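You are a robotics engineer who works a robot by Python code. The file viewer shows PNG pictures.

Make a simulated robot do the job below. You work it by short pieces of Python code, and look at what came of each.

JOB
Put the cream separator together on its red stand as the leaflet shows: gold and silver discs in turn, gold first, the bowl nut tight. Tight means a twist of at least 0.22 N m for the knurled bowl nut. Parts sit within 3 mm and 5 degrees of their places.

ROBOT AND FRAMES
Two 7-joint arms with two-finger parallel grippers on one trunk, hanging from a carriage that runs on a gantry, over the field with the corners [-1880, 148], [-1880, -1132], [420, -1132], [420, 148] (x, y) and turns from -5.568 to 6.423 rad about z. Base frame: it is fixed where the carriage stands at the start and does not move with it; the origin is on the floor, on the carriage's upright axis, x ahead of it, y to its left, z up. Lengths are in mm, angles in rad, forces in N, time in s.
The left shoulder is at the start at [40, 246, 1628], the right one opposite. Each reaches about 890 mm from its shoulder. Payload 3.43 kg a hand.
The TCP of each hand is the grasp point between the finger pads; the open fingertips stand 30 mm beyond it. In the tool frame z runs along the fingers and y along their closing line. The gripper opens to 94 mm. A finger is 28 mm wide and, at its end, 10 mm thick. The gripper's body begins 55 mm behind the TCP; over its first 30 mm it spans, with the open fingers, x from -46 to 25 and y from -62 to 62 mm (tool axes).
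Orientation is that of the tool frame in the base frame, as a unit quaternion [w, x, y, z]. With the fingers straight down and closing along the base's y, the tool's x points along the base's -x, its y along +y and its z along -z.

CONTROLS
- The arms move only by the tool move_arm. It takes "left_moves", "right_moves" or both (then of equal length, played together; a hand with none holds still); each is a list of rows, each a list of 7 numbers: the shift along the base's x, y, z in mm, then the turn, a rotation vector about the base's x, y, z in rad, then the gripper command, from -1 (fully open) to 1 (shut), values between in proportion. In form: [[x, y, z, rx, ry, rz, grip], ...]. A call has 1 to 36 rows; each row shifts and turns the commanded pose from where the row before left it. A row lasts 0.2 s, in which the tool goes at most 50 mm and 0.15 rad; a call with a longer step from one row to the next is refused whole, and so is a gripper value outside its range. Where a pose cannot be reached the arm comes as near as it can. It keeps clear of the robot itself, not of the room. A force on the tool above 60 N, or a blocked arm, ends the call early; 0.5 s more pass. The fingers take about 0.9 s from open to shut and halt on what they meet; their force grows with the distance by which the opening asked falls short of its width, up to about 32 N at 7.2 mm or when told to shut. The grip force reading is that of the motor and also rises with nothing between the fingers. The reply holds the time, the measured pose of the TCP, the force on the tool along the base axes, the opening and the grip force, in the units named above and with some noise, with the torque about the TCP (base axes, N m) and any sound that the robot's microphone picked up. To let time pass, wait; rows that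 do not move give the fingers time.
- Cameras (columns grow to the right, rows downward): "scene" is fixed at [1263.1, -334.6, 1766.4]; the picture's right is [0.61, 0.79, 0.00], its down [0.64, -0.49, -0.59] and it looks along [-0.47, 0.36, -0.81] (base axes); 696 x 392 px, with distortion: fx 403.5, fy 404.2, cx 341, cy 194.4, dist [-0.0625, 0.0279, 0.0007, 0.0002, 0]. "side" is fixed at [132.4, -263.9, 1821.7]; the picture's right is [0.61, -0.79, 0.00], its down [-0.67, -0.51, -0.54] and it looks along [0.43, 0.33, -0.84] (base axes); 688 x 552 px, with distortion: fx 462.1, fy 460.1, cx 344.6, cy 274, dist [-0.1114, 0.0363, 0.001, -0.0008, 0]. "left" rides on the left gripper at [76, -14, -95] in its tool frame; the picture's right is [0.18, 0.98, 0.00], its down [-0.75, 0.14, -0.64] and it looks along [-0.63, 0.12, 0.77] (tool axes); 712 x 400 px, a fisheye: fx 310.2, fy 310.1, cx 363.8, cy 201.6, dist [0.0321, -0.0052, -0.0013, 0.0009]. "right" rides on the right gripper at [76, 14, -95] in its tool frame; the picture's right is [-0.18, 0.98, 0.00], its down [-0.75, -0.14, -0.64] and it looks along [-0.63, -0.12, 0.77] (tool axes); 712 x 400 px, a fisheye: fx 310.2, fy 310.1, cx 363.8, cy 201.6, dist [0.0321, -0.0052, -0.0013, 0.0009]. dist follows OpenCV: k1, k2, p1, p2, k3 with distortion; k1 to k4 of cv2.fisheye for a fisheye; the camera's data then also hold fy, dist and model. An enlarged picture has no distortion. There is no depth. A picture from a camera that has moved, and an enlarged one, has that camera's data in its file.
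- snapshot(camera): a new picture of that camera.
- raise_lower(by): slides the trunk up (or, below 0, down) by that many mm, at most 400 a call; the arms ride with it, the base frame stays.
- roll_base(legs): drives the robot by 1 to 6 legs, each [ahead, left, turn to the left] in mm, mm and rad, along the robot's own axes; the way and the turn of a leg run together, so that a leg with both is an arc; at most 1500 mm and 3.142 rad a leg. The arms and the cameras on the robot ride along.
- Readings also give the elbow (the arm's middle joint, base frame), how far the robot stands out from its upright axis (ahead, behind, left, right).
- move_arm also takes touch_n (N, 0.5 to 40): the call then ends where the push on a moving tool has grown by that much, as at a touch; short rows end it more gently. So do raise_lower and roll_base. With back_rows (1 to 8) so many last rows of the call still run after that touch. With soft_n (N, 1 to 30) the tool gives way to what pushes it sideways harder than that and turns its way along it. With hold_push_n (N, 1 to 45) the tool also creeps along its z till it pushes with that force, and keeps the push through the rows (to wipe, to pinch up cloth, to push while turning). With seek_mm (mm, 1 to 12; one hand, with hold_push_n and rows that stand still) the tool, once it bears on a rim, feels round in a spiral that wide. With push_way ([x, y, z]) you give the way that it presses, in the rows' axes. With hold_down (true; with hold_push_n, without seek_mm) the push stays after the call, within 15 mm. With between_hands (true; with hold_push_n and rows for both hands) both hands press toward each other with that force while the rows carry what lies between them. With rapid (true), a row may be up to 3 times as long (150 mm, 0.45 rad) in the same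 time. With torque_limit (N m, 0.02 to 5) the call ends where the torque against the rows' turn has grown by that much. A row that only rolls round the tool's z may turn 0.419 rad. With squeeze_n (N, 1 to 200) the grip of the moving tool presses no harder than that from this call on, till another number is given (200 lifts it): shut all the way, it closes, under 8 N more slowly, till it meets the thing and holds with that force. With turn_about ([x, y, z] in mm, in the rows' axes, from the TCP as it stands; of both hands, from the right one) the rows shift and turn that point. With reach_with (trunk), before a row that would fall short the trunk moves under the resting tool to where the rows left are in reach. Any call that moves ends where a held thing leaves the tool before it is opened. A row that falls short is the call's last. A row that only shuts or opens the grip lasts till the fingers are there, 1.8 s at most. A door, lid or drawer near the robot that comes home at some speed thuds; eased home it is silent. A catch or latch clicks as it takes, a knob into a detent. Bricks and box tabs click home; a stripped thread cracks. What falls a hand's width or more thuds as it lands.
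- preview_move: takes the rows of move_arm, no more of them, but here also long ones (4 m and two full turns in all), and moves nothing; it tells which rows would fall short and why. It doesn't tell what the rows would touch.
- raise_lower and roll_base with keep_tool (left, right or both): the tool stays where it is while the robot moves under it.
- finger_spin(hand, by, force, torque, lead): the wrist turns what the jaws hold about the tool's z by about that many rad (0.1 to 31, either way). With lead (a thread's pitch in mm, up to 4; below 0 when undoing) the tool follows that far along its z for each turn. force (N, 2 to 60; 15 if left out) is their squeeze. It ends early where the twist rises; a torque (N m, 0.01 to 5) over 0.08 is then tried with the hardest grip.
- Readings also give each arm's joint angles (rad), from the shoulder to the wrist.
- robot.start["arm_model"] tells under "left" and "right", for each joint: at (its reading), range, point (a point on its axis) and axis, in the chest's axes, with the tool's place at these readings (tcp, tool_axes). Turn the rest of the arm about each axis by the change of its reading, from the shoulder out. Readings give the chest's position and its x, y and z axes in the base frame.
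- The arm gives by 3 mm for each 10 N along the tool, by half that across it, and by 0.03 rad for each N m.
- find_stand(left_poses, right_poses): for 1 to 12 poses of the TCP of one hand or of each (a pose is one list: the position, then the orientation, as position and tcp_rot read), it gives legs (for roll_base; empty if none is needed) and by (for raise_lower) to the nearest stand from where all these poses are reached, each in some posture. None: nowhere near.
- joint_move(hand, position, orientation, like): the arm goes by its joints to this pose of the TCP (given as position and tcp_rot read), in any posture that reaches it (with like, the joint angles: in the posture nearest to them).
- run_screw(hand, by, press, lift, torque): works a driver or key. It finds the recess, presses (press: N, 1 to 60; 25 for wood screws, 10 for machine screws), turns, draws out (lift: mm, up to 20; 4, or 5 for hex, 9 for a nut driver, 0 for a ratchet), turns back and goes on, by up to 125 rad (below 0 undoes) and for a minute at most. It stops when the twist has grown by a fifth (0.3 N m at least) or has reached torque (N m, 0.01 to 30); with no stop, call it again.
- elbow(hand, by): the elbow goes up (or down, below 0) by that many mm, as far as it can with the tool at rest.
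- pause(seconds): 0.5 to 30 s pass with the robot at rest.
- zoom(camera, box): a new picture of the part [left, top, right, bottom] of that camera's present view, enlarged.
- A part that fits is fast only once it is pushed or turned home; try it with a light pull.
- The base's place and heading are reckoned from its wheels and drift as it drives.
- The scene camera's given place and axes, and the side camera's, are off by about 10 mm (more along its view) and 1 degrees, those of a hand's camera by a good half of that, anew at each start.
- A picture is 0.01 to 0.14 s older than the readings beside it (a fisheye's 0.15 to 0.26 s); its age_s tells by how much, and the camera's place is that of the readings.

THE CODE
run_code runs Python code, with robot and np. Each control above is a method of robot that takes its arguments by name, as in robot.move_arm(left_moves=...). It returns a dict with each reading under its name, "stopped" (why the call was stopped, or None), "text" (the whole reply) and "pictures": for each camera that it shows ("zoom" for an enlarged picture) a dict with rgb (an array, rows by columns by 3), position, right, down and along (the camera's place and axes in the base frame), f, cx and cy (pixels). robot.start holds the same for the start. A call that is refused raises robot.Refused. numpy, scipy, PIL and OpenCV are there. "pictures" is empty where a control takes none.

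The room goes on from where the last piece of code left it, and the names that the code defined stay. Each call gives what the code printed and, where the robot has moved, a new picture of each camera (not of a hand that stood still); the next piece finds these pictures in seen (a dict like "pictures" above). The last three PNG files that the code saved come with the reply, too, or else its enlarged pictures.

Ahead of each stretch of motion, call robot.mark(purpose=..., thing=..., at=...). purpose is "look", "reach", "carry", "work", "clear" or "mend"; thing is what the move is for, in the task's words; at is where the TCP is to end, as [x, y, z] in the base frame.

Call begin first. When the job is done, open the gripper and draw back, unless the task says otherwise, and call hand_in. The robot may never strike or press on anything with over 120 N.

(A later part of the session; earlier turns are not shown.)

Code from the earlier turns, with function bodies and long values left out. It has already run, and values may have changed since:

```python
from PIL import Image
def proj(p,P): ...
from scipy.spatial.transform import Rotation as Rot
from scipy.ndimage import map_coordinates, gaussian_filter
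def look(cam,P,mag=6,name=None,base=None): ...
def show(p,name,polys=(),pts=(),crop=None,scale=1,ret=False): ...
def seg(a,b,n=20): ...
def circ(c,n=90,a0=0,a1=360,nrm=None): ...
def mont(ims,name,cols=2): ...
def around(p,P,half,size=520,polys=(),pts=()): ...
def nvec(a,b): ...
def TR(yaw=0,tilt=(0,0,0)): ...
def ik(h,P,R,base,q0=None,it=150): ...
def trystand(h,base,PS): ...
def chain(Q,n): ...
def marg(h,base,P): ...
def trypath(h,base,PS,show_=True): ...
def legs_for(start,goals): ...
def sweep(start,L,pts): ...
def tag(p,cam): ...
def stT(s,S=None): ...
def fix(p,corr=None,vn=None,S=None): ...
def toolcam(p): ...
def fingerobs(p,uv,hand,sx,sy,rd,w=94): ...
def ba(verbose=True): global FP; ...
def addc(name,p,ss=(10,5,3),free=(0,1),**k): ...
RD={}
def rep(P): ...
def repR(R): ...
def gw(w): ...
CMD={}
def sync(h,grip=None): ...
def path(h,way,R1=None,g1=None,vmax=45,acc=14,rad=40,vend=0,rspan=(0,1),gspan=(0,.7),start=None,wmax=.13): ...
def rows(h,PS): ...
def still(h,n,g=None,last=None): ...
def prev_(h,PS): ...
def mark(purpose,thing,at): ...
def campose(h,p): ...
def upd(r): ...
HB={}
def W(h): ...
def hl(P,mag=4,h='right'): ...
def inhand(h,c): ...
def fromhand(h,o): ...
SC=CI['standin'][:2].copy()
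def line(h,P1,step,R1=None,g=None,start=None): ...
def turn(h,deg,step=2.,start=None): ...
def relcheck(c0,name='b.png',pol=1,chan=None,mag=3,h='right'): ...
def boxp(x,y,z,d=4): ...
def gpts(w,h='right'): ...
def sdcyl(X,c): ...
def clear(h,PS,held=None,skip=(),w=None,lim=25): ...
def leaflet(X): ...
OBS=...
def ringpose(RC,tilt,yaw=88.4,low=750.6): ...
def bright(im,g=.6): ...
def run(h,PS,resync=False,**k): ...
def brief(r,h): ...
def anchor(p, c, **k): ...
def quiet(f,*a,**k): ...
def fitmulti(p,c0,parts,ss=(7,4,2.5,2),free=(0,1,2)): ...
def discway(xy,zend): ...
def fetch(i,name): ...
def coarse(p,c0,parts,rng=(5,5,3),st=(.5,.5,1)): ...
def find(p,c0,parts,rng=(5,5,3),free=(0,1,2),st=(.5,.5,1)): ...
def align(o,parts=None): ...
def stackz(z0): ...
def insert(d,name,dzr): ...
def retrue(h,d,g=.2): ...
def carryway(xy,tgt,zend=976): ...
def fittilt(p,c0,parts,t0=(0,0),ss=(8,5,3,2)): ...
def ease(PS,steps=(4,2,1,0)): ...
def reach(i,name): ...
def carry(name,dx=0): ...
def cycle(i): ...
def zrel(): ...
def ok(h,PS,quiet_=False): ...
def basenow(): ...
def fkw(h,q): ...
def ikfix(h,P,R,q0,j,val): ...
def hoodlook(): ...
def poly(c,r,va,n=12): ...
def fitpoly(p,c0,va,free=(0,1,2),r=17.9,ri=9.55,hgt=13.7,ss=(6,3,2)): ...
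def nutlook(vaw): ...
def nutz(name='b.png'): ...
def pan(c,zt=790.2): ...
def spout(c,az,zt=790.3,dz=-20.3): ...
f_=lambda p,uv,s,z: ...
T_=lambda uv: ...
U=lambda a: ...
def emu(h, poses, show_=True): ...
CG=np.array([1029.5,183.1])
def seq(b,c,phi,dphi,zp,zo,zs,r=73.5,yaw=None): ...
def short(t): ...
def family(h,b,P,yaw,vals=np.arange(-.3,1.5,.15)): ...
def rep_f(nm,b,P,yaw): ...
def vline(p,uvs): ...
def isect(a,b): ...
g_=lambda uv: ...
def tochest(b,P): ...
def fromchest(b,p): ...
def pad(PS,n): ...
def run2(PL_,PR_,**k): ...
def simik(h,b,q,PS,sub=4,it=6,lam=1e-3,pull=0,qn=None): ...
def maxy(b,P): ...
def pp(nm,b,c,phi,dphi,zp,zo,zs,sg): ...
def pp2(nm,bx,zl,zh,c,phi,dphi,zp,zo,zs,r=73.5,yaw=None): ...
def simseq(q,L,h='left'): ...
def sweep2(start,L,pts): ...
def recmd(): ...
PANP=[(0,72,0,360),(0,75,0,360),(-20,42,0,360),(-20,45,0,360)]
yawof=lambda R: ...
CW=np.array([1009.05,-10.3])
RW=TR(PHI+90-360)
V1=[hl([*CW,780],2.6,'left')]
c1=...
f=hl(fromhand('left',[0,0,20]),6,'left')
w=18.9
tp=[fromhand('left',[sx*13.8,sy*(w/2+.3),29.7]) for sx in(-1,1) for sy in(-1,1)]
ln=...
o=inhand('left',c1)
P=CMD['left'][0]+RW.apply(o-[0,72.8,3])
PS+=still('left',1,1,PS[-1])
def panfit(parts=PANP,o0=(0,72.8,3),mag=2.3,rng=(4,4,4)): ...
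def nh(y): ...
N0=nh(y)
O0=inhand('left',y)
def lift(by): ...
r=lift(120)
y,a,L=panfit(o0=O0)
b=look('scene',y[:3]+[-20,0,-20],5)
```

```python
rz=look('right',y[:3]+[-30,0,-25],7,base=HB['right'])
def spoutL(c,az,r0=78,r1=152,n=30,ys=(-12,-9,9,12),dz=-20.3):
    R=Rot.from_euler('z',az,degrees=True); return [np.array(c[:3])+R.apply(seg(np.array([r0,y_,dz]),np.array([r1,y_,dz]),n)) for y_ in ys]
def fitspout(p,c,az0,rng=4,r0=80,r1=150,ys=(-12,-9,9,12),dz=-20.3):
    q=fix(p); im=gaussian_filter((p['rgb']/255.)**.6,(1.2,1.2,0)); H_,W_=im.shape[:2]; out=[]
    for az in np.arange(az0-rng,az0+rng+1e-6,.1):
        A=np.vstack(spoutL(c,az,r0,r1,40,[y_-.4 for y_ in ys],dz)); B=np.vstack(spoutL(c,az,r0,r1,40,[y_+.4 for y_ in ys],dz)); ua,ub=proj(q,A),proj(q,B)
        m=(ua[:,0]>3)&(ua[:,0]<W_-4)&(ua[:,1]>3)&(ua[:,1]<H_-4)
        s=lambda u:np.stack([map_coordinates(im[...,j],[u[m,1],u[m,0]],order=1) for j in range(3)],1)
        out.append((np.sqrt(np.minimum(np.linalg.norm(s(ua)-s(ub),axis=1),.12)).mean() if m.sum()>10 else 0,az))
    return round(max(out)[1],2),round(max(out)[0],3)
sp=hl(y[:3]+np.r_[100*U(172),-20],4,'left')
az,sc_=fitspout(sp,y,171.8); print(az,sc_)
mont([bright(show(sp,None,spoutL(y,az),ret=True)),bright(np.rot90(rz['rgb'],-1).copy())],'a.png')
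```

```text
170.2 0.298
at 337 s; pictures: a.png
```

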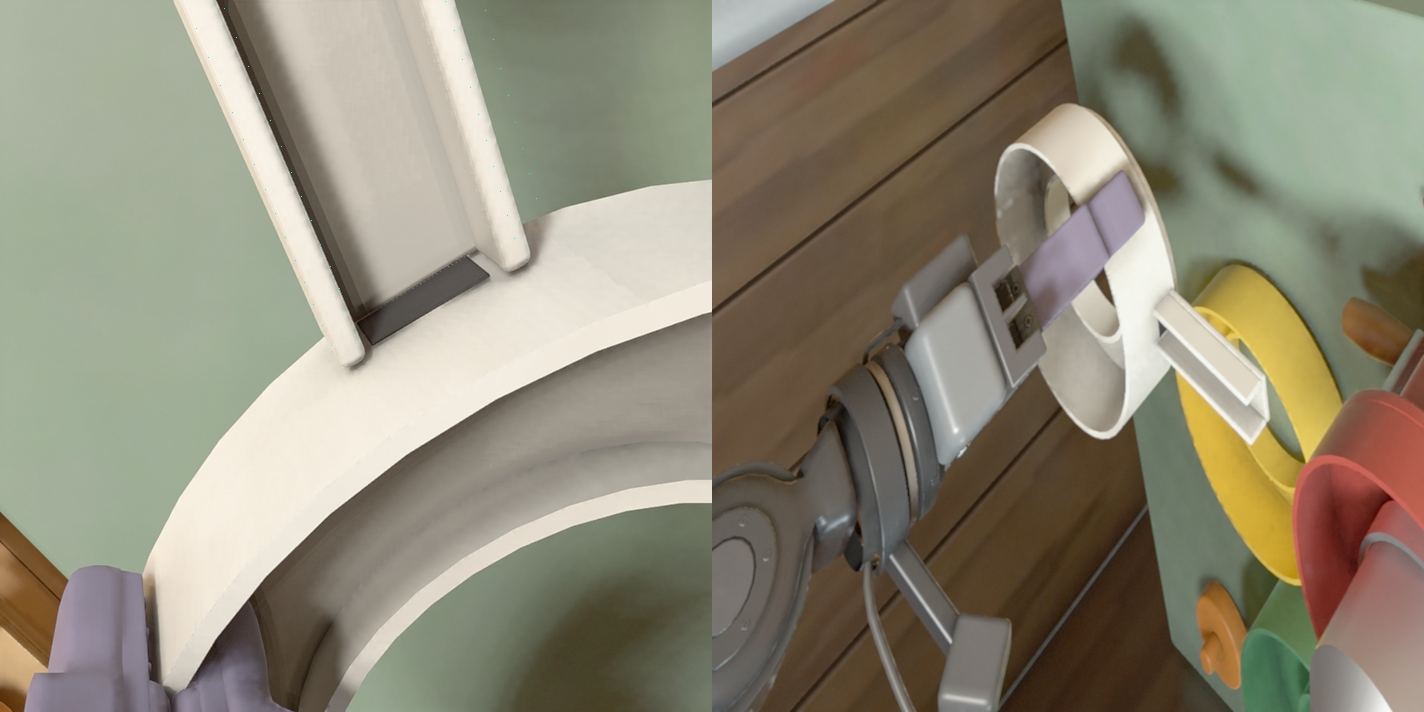

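```python
YS=(-11,-9,9,11)
az,sc_=fitspout(sp,y,171.8,ys=YS); print(az,sc_)
azw=(az+171.8)/2
OW=inhand('left',y); 
def heldpan(o,azr,R):
    # points of a pan, tool frame; azr = spout azimuth in the world for hand pose R
    Z=[circ([0,0,dz,r_],60) for dz,r_ in[(0,75),(-18,75),(-35,75),(-41,71),(-41,68),(-35,58),(-35,42),(-20,42)]]
    if azr is not None: Z+=spoutL([0,0,0],azr,75,155,20,(-11,11),-20)+spoutL([0,0,0],azr,75,155,20,(-11,0,11),-35)
    return R.inv().apply(np.vstack(Z))+o
HW=heldpan(OW,azw,CMD['left'][1])
for k in('white','whitein','whitefloor'): OBS.pop(k,None)
RS_=TR(yawof(CMD['left'][1])+200-azw); B=np.r_[SC,929.2]-RS_.apply(OW)+[0,0,1.9]; print('seat TCP',B,yawof(RS_))
P0=CMD['left'][0]
PS=ease(path('left',[[P0[0]-25,P0[1]-8,1024,80],[*B[:2],1026,22],[*B[:2],B[2]+6+12+7]],RS_,vend=7,rspan=(.05,.75))); print(len(PS),PS[-1][0])
clear('left',PS,held=HW,w=5)
o=simik('left',basenow(),RD['left_joint angles'],PS); print([x[1].round().tolist() for x in o[::3]],o[-1][0],min(x[0][5] for x in o))
assert ok('left',PS)
```

```text
170.9 0.335
seat TCP [730.14  -2.7  934.52] -23.350000000000023
16 [730.14  -2.7  952.52]
clearance {('held', 'tube'): (20.9, 6), ('held', 'nuton'): (18.4, 6), ('held', 'neck'): (14.0, 15), ('held', 'hoodon'): (6.2, 15), ('held', 'stack'): (12.5, 15), ('held', 'blue'): (25.0, 15), ('fingers', 'hoodon'): (23.6, 12), ('held', 'stand'): (13.9, 14)}
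[[713.0, 136.0, 1308.0], [638.0, 174.0, 1279.0], [548.0, 247.0, 1275.0], [524.0, 280.0, 1284.0], [527.0, 265.0, 1280.0], [528.0, 264.0, 1280.0]] [-0.3   0.08 -0.39  1.58  0.13 -1.27  0.41] -1.4988397758002658
at 337 s; pictures: scene, side
```

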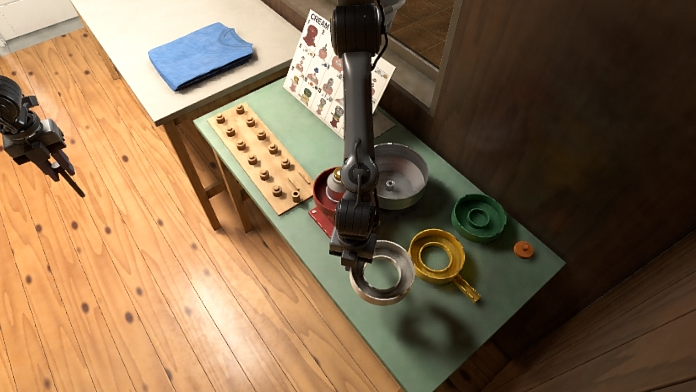

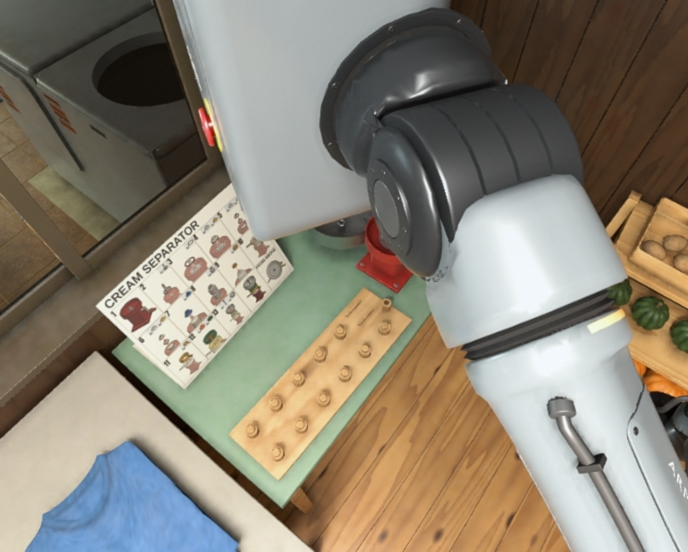

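```python
r=run('left',PS); print(r['left_elbow'],r['chest position'])
y,a,L=panfit(o0=OW); print('normal change',np.degrees(nh(y)-N0))
b=look('scene',[*SC,915],6); rz=look('right',[*SC,905],8,base=HB['right'])
ST_=[circ([*SC,894.2,75],120),circ([*SC,894.2,71.8],120),circ([*SC,924.7,35.6],60),circ([*SC,949,21.5],40)]
Image.fromarray(bright(show(a,None,L+ST_,scale=1.5,ret=True))).save('a.png')
Image.fromarray(bright(show(b,None,L+ST_,scale=2,ret=True))).save('b.png')
Image.fromarray(bright(np.rot90(show(rz,None,[],scale=1.5,ret=True),2).copy())).save('c.png')
```

```text
err [-0.17 -0.16  0.49] [-0.31 -0.24  0.17] t 340.6 stop  | P [730.   -2.9 953. ] yaw -23.2 F [-0.5, 0.2, -1.4] T [-0.07, 0.01, 0.0] w 4.1 32.1 q [-0.3   0.08 -0.39  1.58  0.13 -1.26  0.4 ]
[525.2, 265.4, 1281.0] [420.1, 22.4, 1612.3]
pan [759.34  62.99 949.03] tilt [-0.09 -0.16] q 0.65 0.67 in hand [-1.05 72.1   3.75]
normal change [ 0.06 -0.12  0.  ]
at 341 s; pictures: scene, left, side, a.png, b.png, c.png
```

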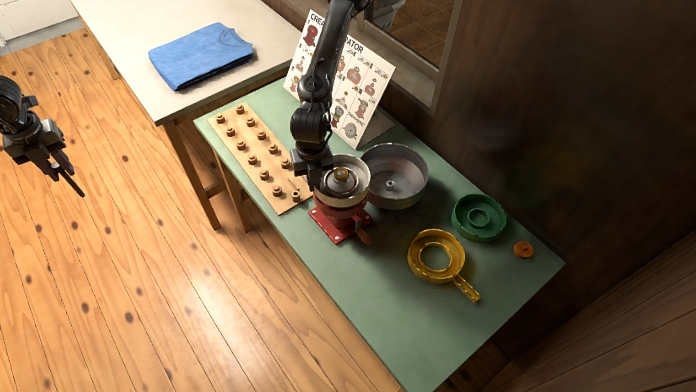

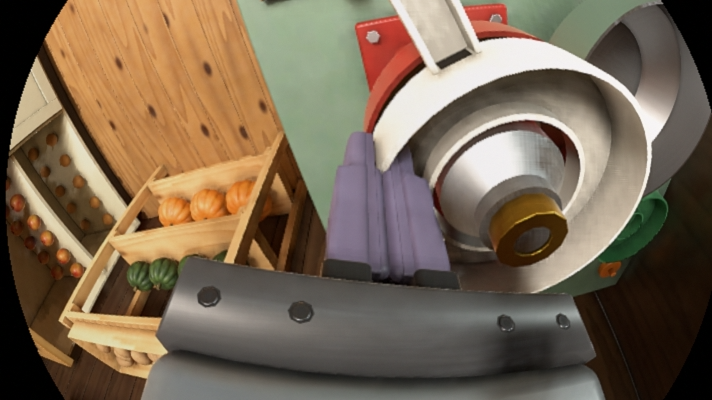

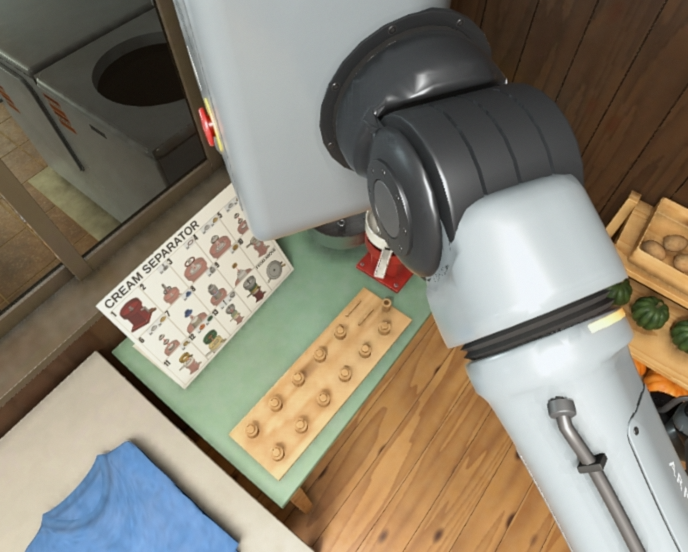

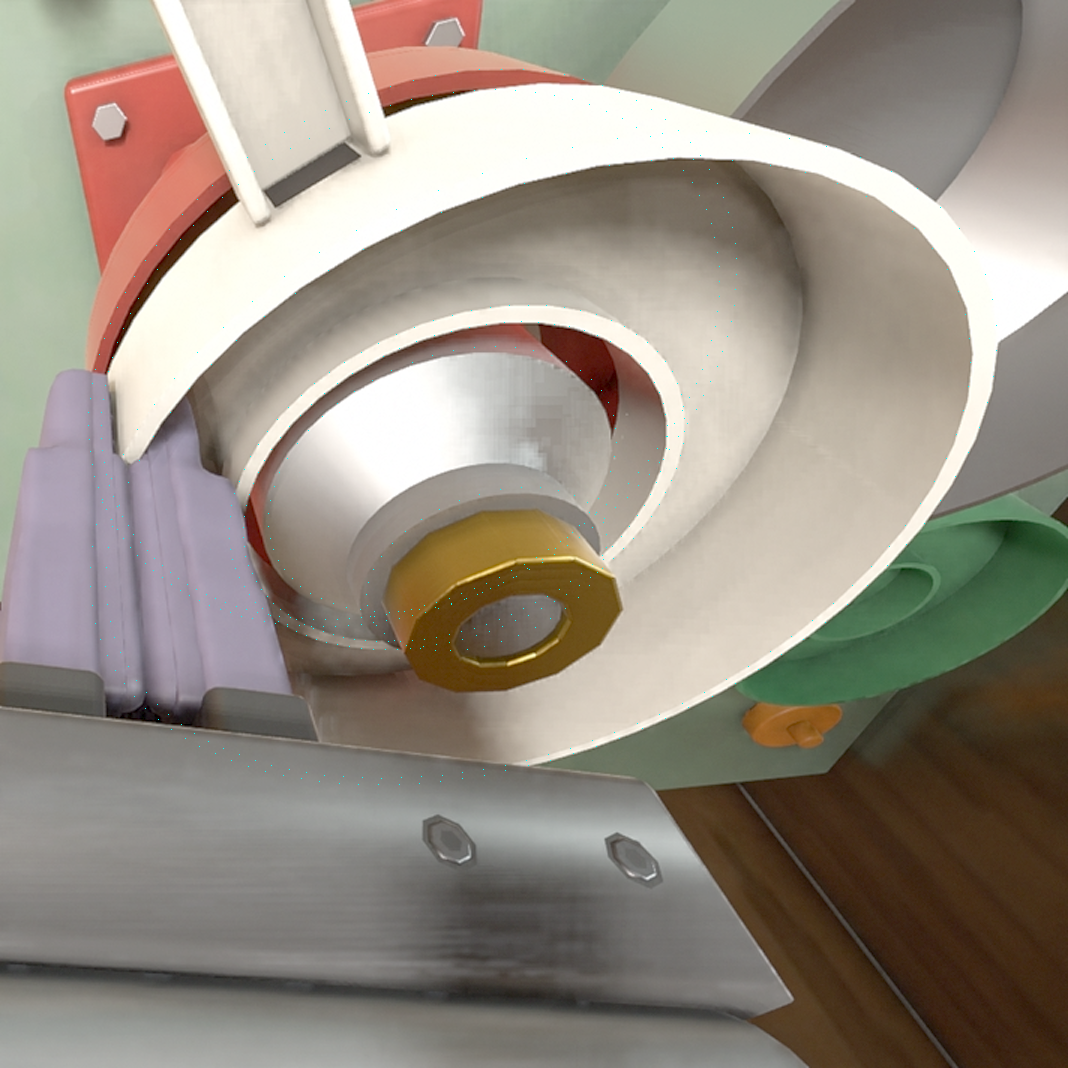

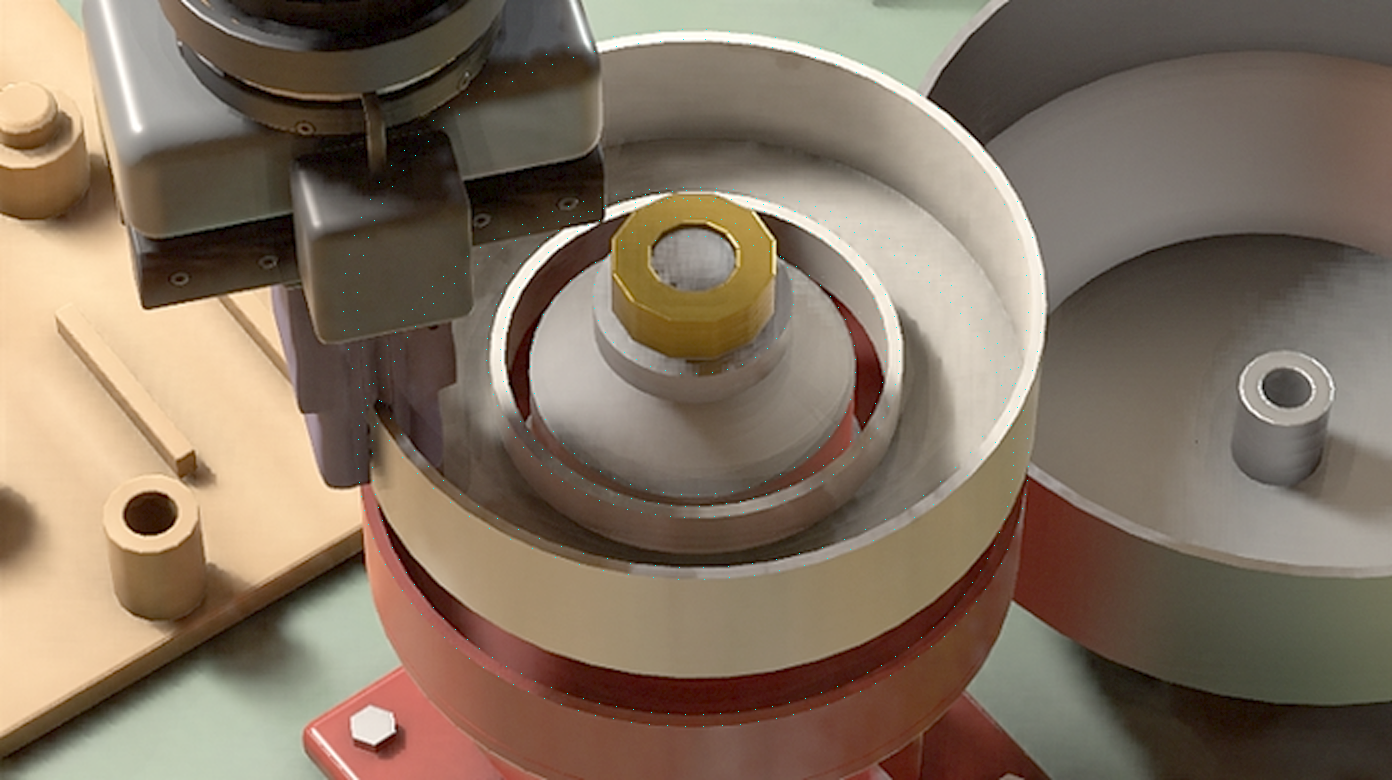

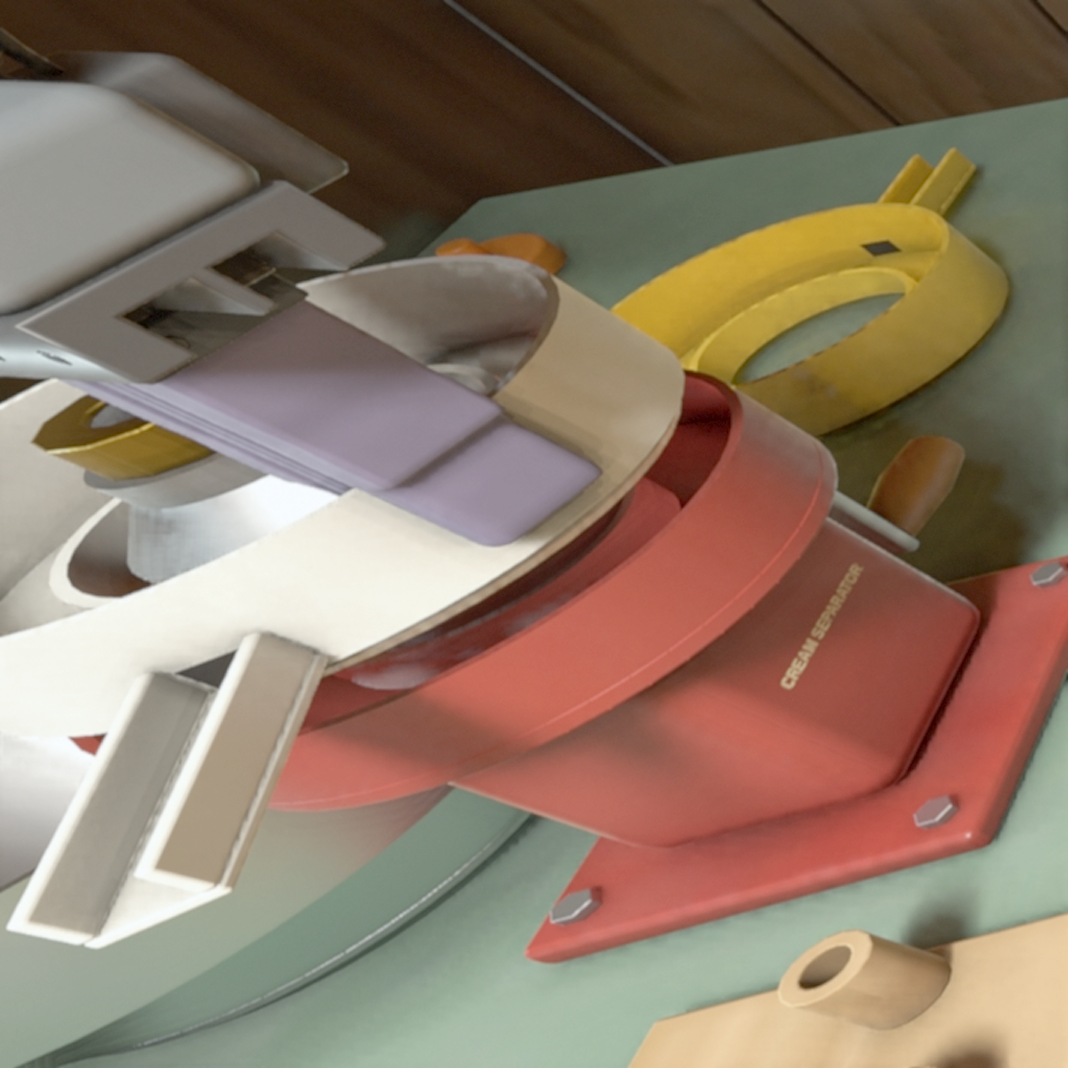

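```python
A_=155
H_,qh=find(a,np.r_[SC,949],[(0,21.5,A_-20,A_+120),(-24.3,35.6,A_-50,A_+110)],rng=(4,4,4)); print('hood (left cam)',H_,qh,'pan-hood',y[:3]-H_)
S_,qs=find(a,np.r_[SC,894.2],[(0,75,165,235),(0,71.8,170,235),(54.8,21.5,A_-20,A_+120),(30.5,35.6,A_-50,A_+110)],rng=(4,4,4)); print('stand (left cam)',S_,qs,'pan-stand',y[:3]-S_)
PSC=[(0,72,-100,130),(0,75,-100,130),(-20,42,-130,110),(-20,45,-130,110),(-35,75,-100,30)]
ps,q1=find(b,y[:3],PSC,rng=(4,4,4)); ss_,q2=find(b,np.r_[SC,894.2],[(0,75,-110,40),(0,71.8,-100,30)],rng=(2,2,0),free=(0,1)); print('scene pan',ps,q1,'stand',ss_,q2,ps-ss_)
zz=y[2]-S_[2]+894.2; ps2,q3=fitmulti(b,np.r_[ps[:2],zz],PSC,free=(0,1)); print('scene pan at hand height',ps2,q3,ps2-ss_)
print(fittilt(b,ps,PSC,ss=(3,2)))
sp=hl(y[:3]+np.r_[100*U(200),-20],4,'left'); print('spout',fitspout(sp,y,200,ys=YS))
```

```text
hood (left cam) [759.94  61.42 949.97] 0.9833333333333333 pan-hood [-0.6   1.57 -0.94]
stand (left cam) [759.9   61.42 895.21] 0.7291666666666666 pan-stand [-0.56  1.57 53.82]
scene pan [759.79  63.62 948.72] 0.8466666666666667 stand [759.88  62.78 894.2 ] 0.95 [-0.08  0.84 54.52]
scene pan at hand height [759.41  63.96 948.02] 0.8133333333333334 [-0.46  1.18 53.82]
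(array([761.  ,  62.64, 950.75,  -0.  ,   0.  ]), 0.9066666666666666)
spout (np.float64(199.4), np.float64(0.309))
at 341 s; pictures: 762_zoom.png
```

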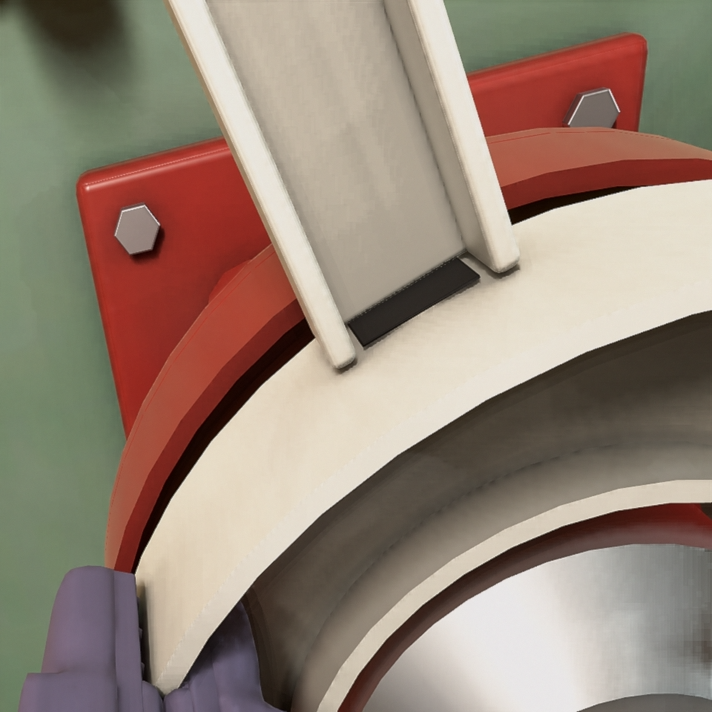

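```python
def setdown(d,h_,dyaw=0,o=None,first=10,extra=2.,tn=3,hand='left'):
    P0,Ra,g=CMD[hand]; R1=Rot.from_euler('z',dyaw,degrees=True)*Ra; o=np.zeros(3) if o is None else o
    P1=P0+Ra.apply(o)-R1.apply(o)+[-d[0],-d[1],0]
    PS=[[P1-[0,0,first*.3],R1,g],[P1-[0,0,first*.7],R1,g],[P1-[0,0,first],R1,g]]; PS+=line(hand,P1-[0,0,h_+extra],1.5,start=PS[-1]); assert ok(hand,PS)
    z0=W(hand)[0][2]; r=run(hand,PS,touch_n=tn); print('went down',round(z0-W(hand)[0][2],1),'of',h_); return r
r=setdown([-.5,1.35],18.8,.5,OW)
y,a,L=panfit(o0=OW); print('normal change',np.degrees(nh(y)-N0))
H_,qh=find(a,np.r_[SC,950],[(0,21.5,A_-20,A_+120),(-24.3,35.6,A_-50,A_+110)],rng=(4,4,4)); print('hood (left cam)',H_,qh,'pan-hood',y[:3]-H_)
b=look('scene',[*SC,905],6); rz=look('right',[*SC,905],8,base=HB['right'])
ps,q1=find(b,np.r_[SC,929.2],PSC,rng=(4,4,6)); print('scene pan',ps,q1,fittilt(b,ps,PSC,ss=(3,2)))
mont([bright(show(b,None,[],scale=1.5,ret=True)),bright(np.rot90(rz['rgb'],2).copy())],'a.png')
```

```text
err [ 2.07 -0.02  3.76] [-0.06 -0.58  0.21] t 343.2 stop stopped in row 10 (left hand): the force on the tool changed by as much as was asked; the commanded pose now l | P [733.3  -4.3 935.5] yaw -22.6 F [-0.3, 0.4, 0.3] T [-0.03, 0.04, 0.0] w 4.1 31.7 q [-0.27  0.07 -0.39  1.5   0.13 -1.21  0.41]
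went down 17.5 of 18.8
pan [761.73  61.62 932.58] tilt [-0.37 -0.16] q 0.53 0.56 in hand [-0.85 71.8   3.13]
normal change [ 0.11  0.12 -0.  ]
hood (left cam) [761.52  62.31 949.98] 0.9583333333333334 pan-hood [  0.22  -0.7  -17.4 ]
scene pan [762.23  60.84 933.23] 0.8966666666666666 (array([762.04,  60.98, 932.77,  -0.01,  -0.  ]), 0.9333333333333333)
at 343 s; pictures: scene, left, side
```

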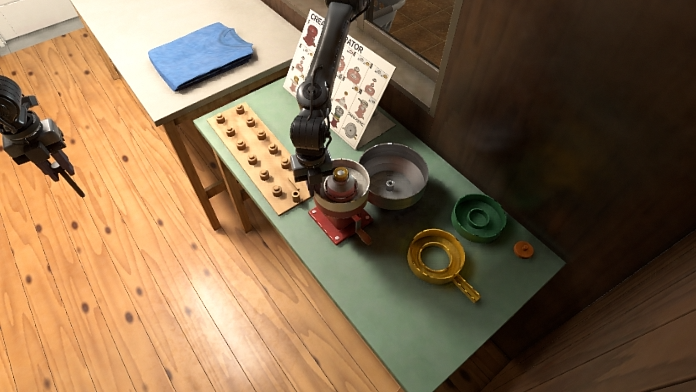

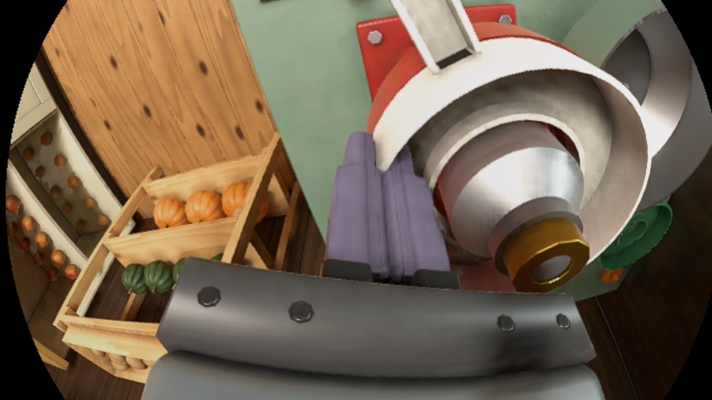

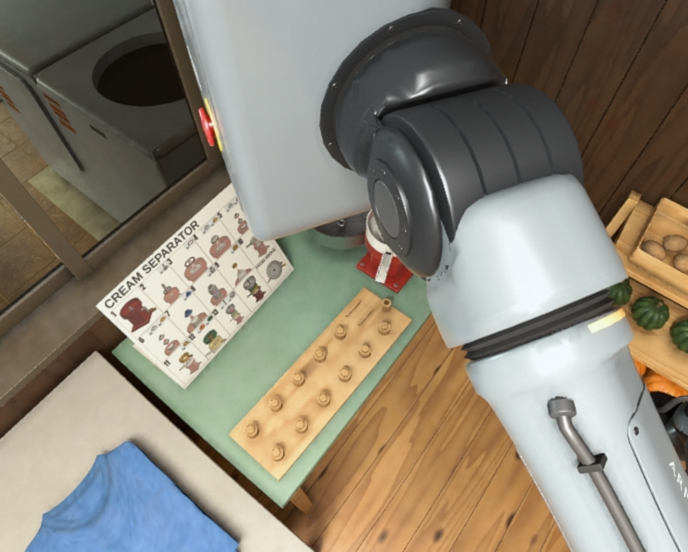

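```python
print(r['text'][:400])
Image.fromarray(bright(show(b,None,[],scale=2,ret=True))).save('a.png')
Image.fromarray(bright(np.rot90(show(rz,None,[],scale=1.5,ret=True),2).copy())).save('b.png')
Image.fromarray(bright(show(a,None,L,scale=1.5,ret=True))).save('c.png')
```

```text
time: 343.2
left_position: [733.1, -4.0, 933.6]
left_tcp_rot: [0.005, 0.198, 0.98, 0.001]
left_force: [-0.3, 0.4, 0.3]
left_wrist_torque: [-0.03, 0.04, 0.0]
left_gripper_width: 4.1
left_grasp_force: 31.7
left_joint angles: [-0.274, 0.072, -0.389, 1.501, 0.133, -1.213, 0.41]
left_elbow: [534.0, 255.6, 1278.6]
right_position: [445.3, -486.9, 1095.2]
right_tcp_rot: [0.004, 0.062, 0.998, 0.006]
right_
at 343 s; pictures: a.png, b.png, c.png
```

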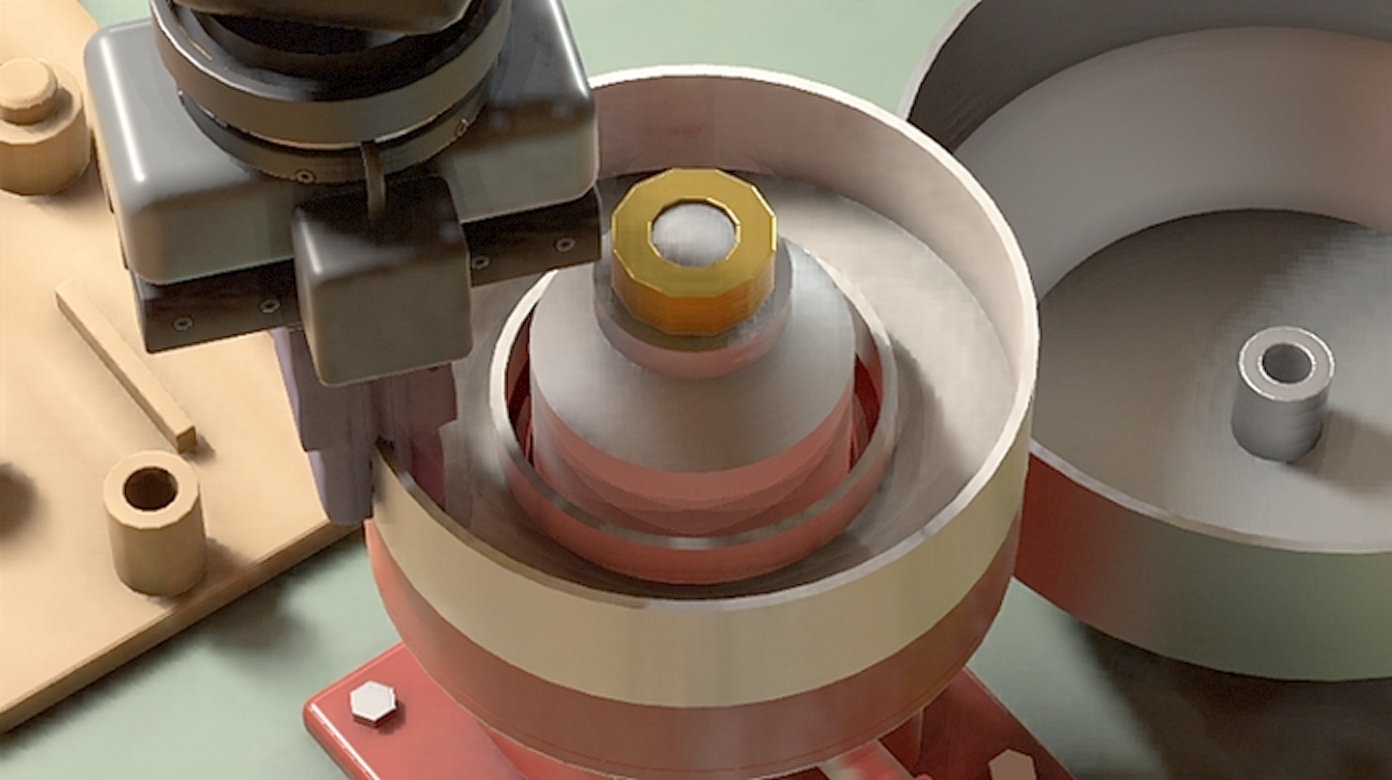

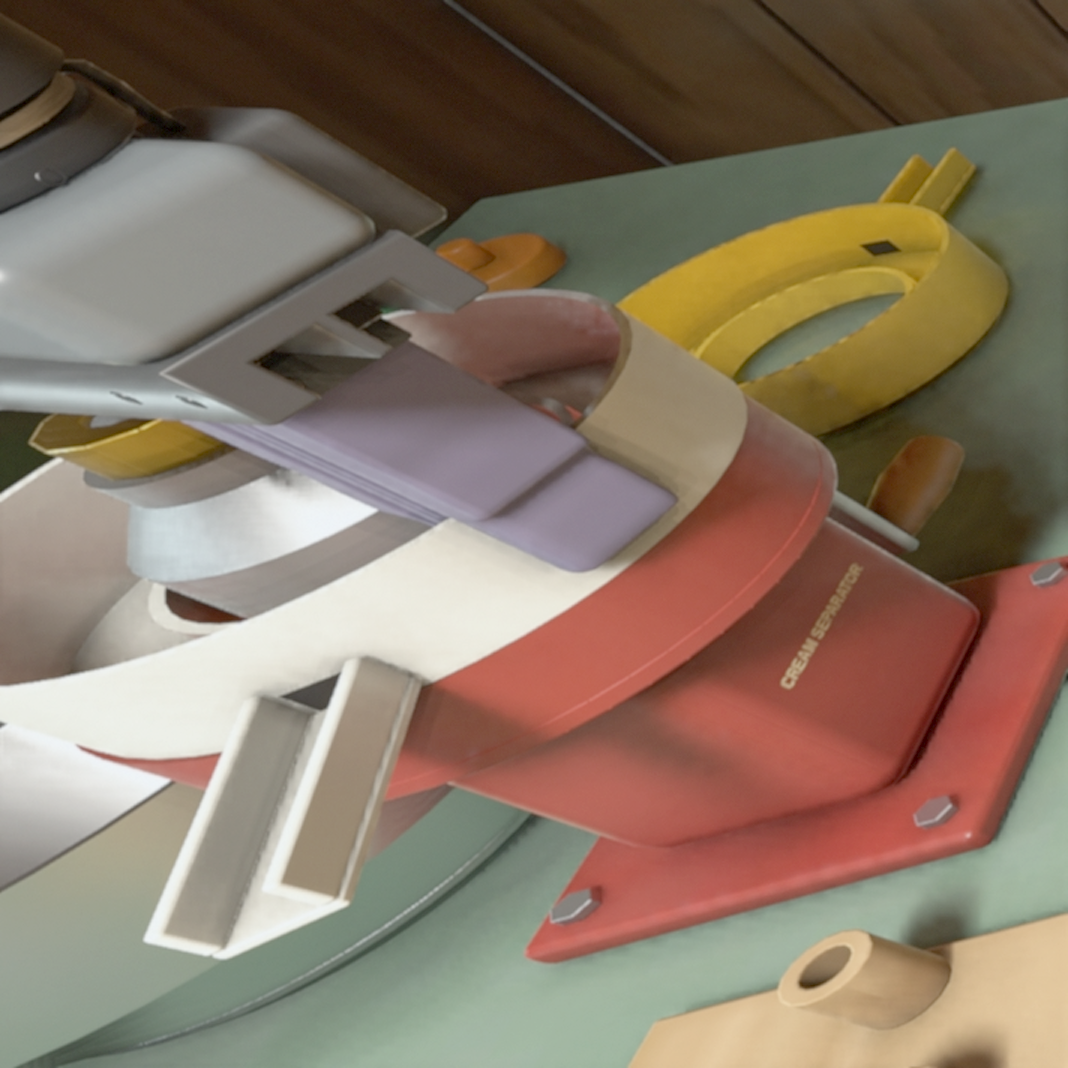

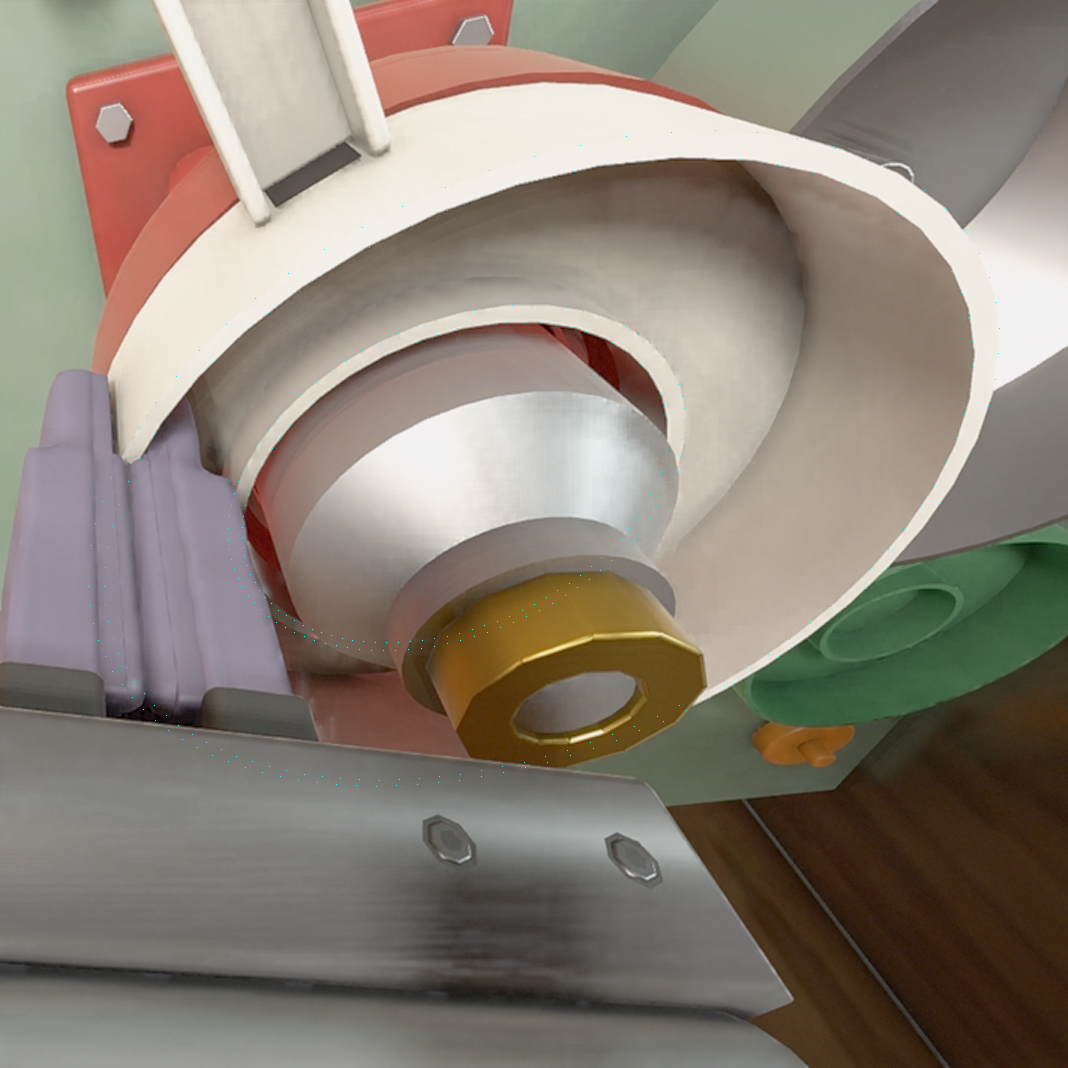

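```python
OBS['whiteon']=(*SC,894,931,75,72); OBS['whitefl']=(*SC,890,899,75); OBS.pop('gold')
OBS['goldw']=(*CG,750,790.3,75,72); OBS['goldin']=(*CG,750,770.3,45,42); OBS['goldfloor']=(*CG,750,758.6,75)
CMD['left'][1]=TR(-22.7,(-.06,-.3,0))
P,R,g=CMD['left']; P=P+[-.7,.7,-.3]
PS=[[P,R,g],[P,R,g],[P,R,gw(19)]]
mark('clear','white spout pan',[*P[:2],1005]); r=run('left',PS)
CG=np.array([1029.6,183.0]); PHI=262.; GG=np.r_[CG+72.8*U(PHI),795.]; RG_=TR(PHI-270)
PS=path('left',[[*P[:2],1012,35],[GG[0]-90,GG[1]-36,1005,100],[*GG[:2],962]],RG_,rspan=(.25,1)); print(len(PS))
clear('left',PS,w=19); assert ok('left',PS)
mark('reach','gold spout pan',GG); r=run('left',PS); print(r['left_elbow'])
r=lift(-120)
b=look('scene',[*SC,905],6); bs=look('scene',[680,30,905],6)
PSC2=[(0,72,0,360),(0,75,0,360),(-20,42,-130,50),(-20,45,-130,50)]
pw,q1=find(b,np.r_[SC,930.5],PSC2,rng=(3,3,4)); print('white on stand',pw,q1,fittilt(b,pw,PSC2,ss=(3,2)),'spout',fitspout(bs,pw,200,ys=YS,r0=100))
Image.fromarray(bright(show(bs,None,spoutL(pw,200,ys=YS)+[circ([*pw,75],100)],scale=2,ret=True))).save('a.png')
a=hl(fromhand('left',[0,55,55]),2.6,'left'); c1,ql=find(a,np.r_[CG,792],PANP,rng=(5,5,4),st=(1,1,1)); print('gold',c1,round(ql,2),'in hand',inhand('left',c1))
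```

```text
err [-1.13 -0.11  0.44] [-0.06 -0.21  0.07] t 344.3 stop  | P [729.4  -3.7 935.6] yaw -22.6 F [-0.4, 0.0, -0.4] T [0.02, 0.02, 0.01] w 19.6 0.1 q [-0.28  0.07 -0.39  1.51  0.13 -1.21  0.41]
13
clearance {('fingers', 'stand'): (15.3, 0), ('fingers', 'stack'): (18.9, 0), ('fingers', 'hoodon'): (11.7, 0), ('fingers', 'neck'): (19.1, 1), ('fingers', 'whiteon'): (6.9, 0), ('fingers', 'whitefl'): (8.9, 0), ('fingers', 'nuton'): (20.4, 5)}
err [0.57 0.16 0.29] [-0.07 -0.07 -0.15] t 347.3 stop  | P [1020.   111.1  962.3] yaw -8.1 F [0.6, -1.2, 0.0] T [0.01, 0.02, 0.0] w 19.6 0.1 q [ 0.24  0.09  0.3   1.   -0.04 -1.25  0.13]
[694.9, 189.8, 1291.0]
err [ 0.74  0.05 -0.24] t 349.4 stop  | P [1020.2  111.   841.8] yaw -8.1 F [-0.1, 0.7, 0.1] T [0.0, 0.0, -0.01] w 19.6 0.1 q [ 0.25  0.09  0.29  0.99 -0.05 -1.25  0.13]
[419.6, 23.4, 1492.3] [-645.0, 136.0] right w 22.9
white on stand [759.34  63.34 930.68] 0.9833333333333333 (array([759.03,  63.59, 930.13,   0.  ,   0.  ]), 0.9833333333333333) spout (np.float64(200.3), np.float64(0.321))
gold [1031.05  182.94  792.57] 0.86 in hand [-0.47 72.82 49.14]
at 349 s; pictures: scene, right, left, side, a.png
```

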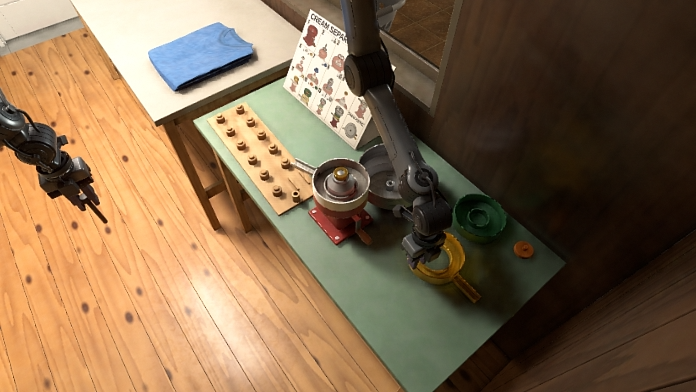

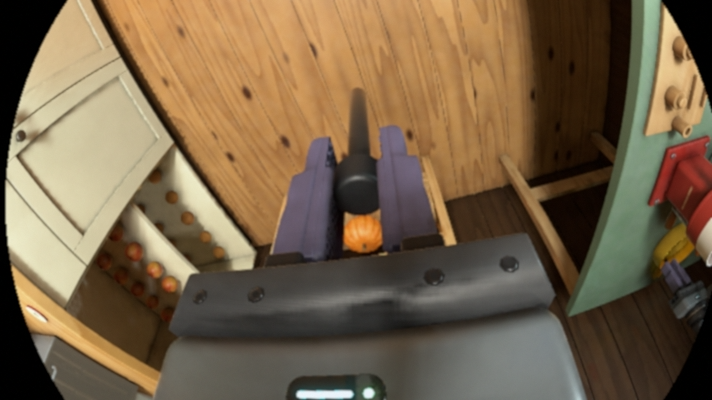

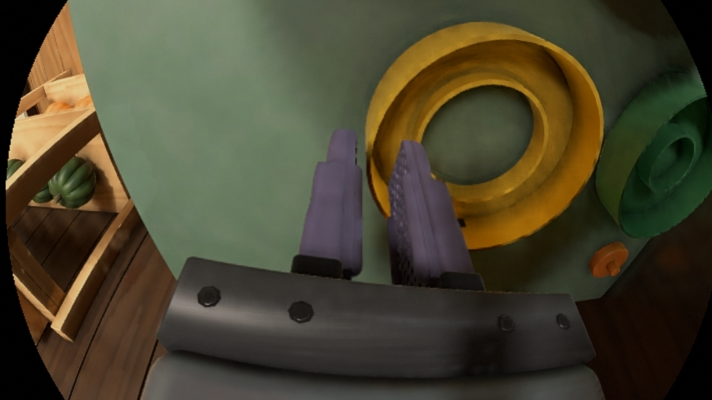

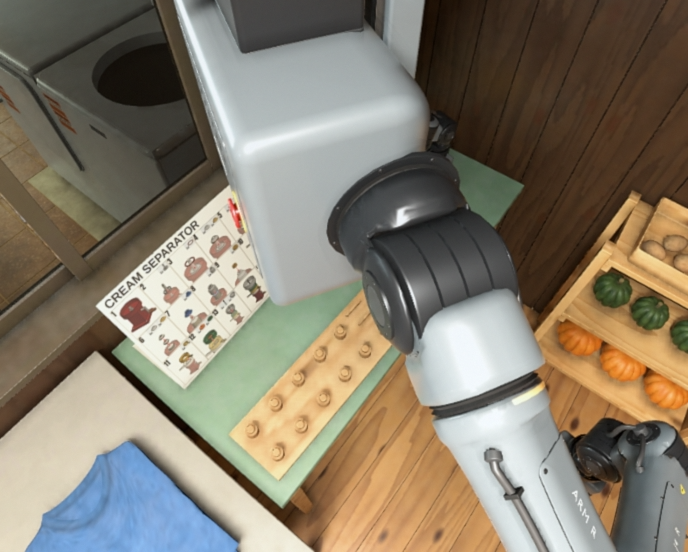

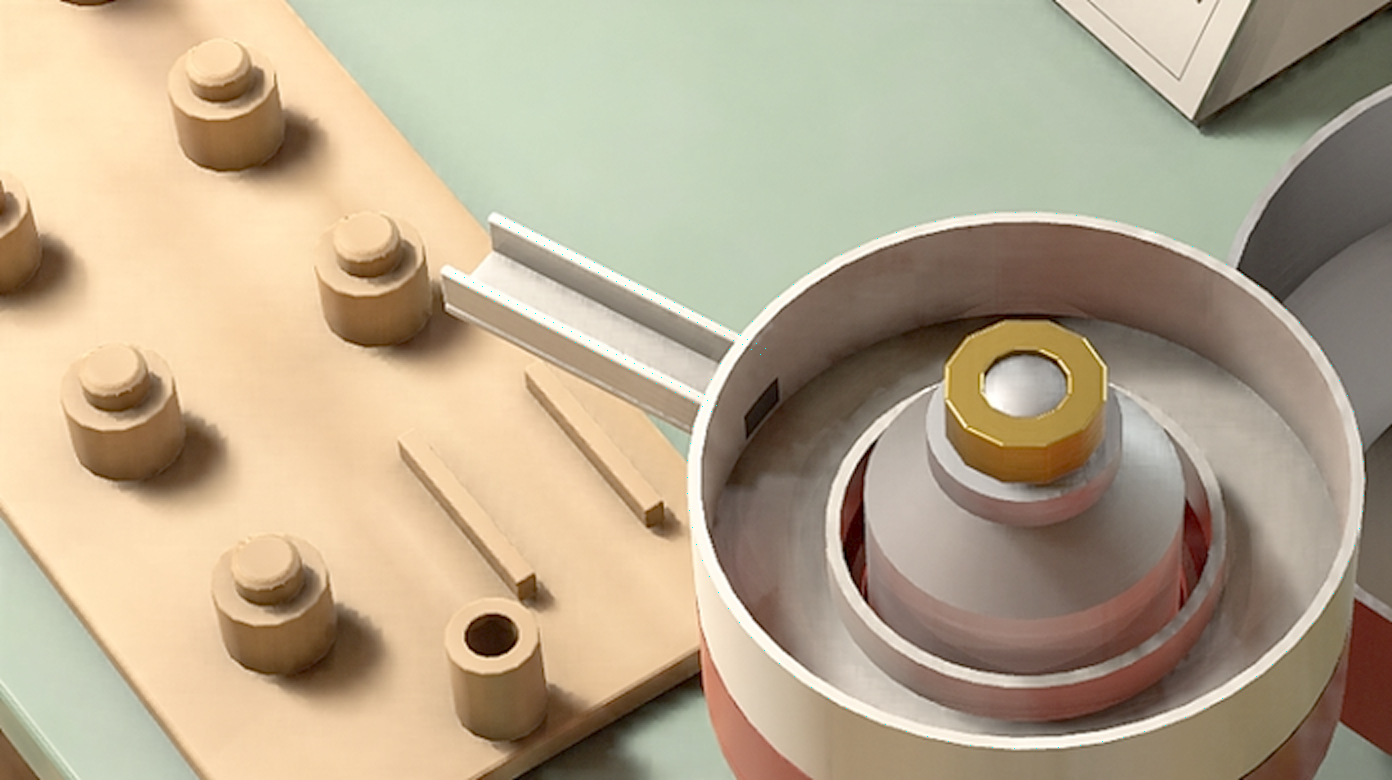

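```python
PW=np.array([759.3,63.4,930.5])
o=inhand('left',c1); P=CMD['left'][0]+RG_.apply(o-[0,72.2,3]); print(P)
PS=path('left',[[*P[:2],P[2]+32,10],P],RG_); PS+=still('left',1,1,PS[-1]); assert ok('left',PS)
r=run('left',PS); assert not r['stopped'] and 2.5<r['left_gripper_width']<7
y,a,L=panfit(o0=(0,72,3.5)); N0=nh(y); O0=inhand('left',y)
mark('carry','gold spout pan',[*(SC+73*U(242.5)),970]); r=lift(120)
y,a,L=panfit(o0=O0); print('normal change',np.degrees(nh(y)-N0)); OG=inhand('left',y)
bs=look('scene',y[:3]+[60,0,-15],5.5)
PSG=[(0,72,-70,130),(0,75,-70,130),(-20,42,-70,110),(-20,45,-70,110)]
pg,q1=find(bs,y[:3]-[1,0,2],PSG,rng=(3,3,3)); print('scene',pg,q1,fitspout(bs,pg,-.5,ys=YS))
azg=fitspout(bs,pg,-.5,ys=YS)[0]
Image.fromarray(bright(show(bs,None,spoutL(pg,azg,ys=YS)+[circ([*pg,75],100)],scale=2,ret=True))).save('a.png')
```

```text
[1020.02  111.45  795.86]
err [-1.7  -0.99 -1.19] [-0.18 -0.13 -0.02] t 351.1 stop  | P [1018.3  110.5  794.7] yaw -8.0 F [-0.7, 0.8, -0.6] T [-0.03, -0.07, 0.0] w 5.9 31.4 q [ 0.35  0.12  0.28  0.7  -0.04 -1.06  0.13]
pan [1025.49  182.5   792.5 ] tilt [0.19 0.04] q 0.74 0.75 in hand [ 2.97 72.33  1.96]
err [ 0.37  0.47 -0.92] t 353.1 stop  | P [1020.4  111.9  914.9] yaw -8.1 F [0.2, 0.7, -1.6] T [-0.11, 0.03, 0.01] w 5.6 31.8 q [ 0.35  0.12  0.28  0.69 -0.04 -1.06  0.13]
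[420.1, 22.3, 1612.6] [-765.0, 16.0] right w 22.9
pan [1027.59  183.81  907.7 ] tilt [1.28 2.06] q 0.32 0.41 in hand [ 3.03 72.21  6.93]
normal change [-0.78  2.08  0.04]
scene [1024.26  188.94  896.93] 0.4791666666666667 (np.float64(1.8), np.float64(0.279))
at 353 s; pictures: scene, right, left, side, a.png
```

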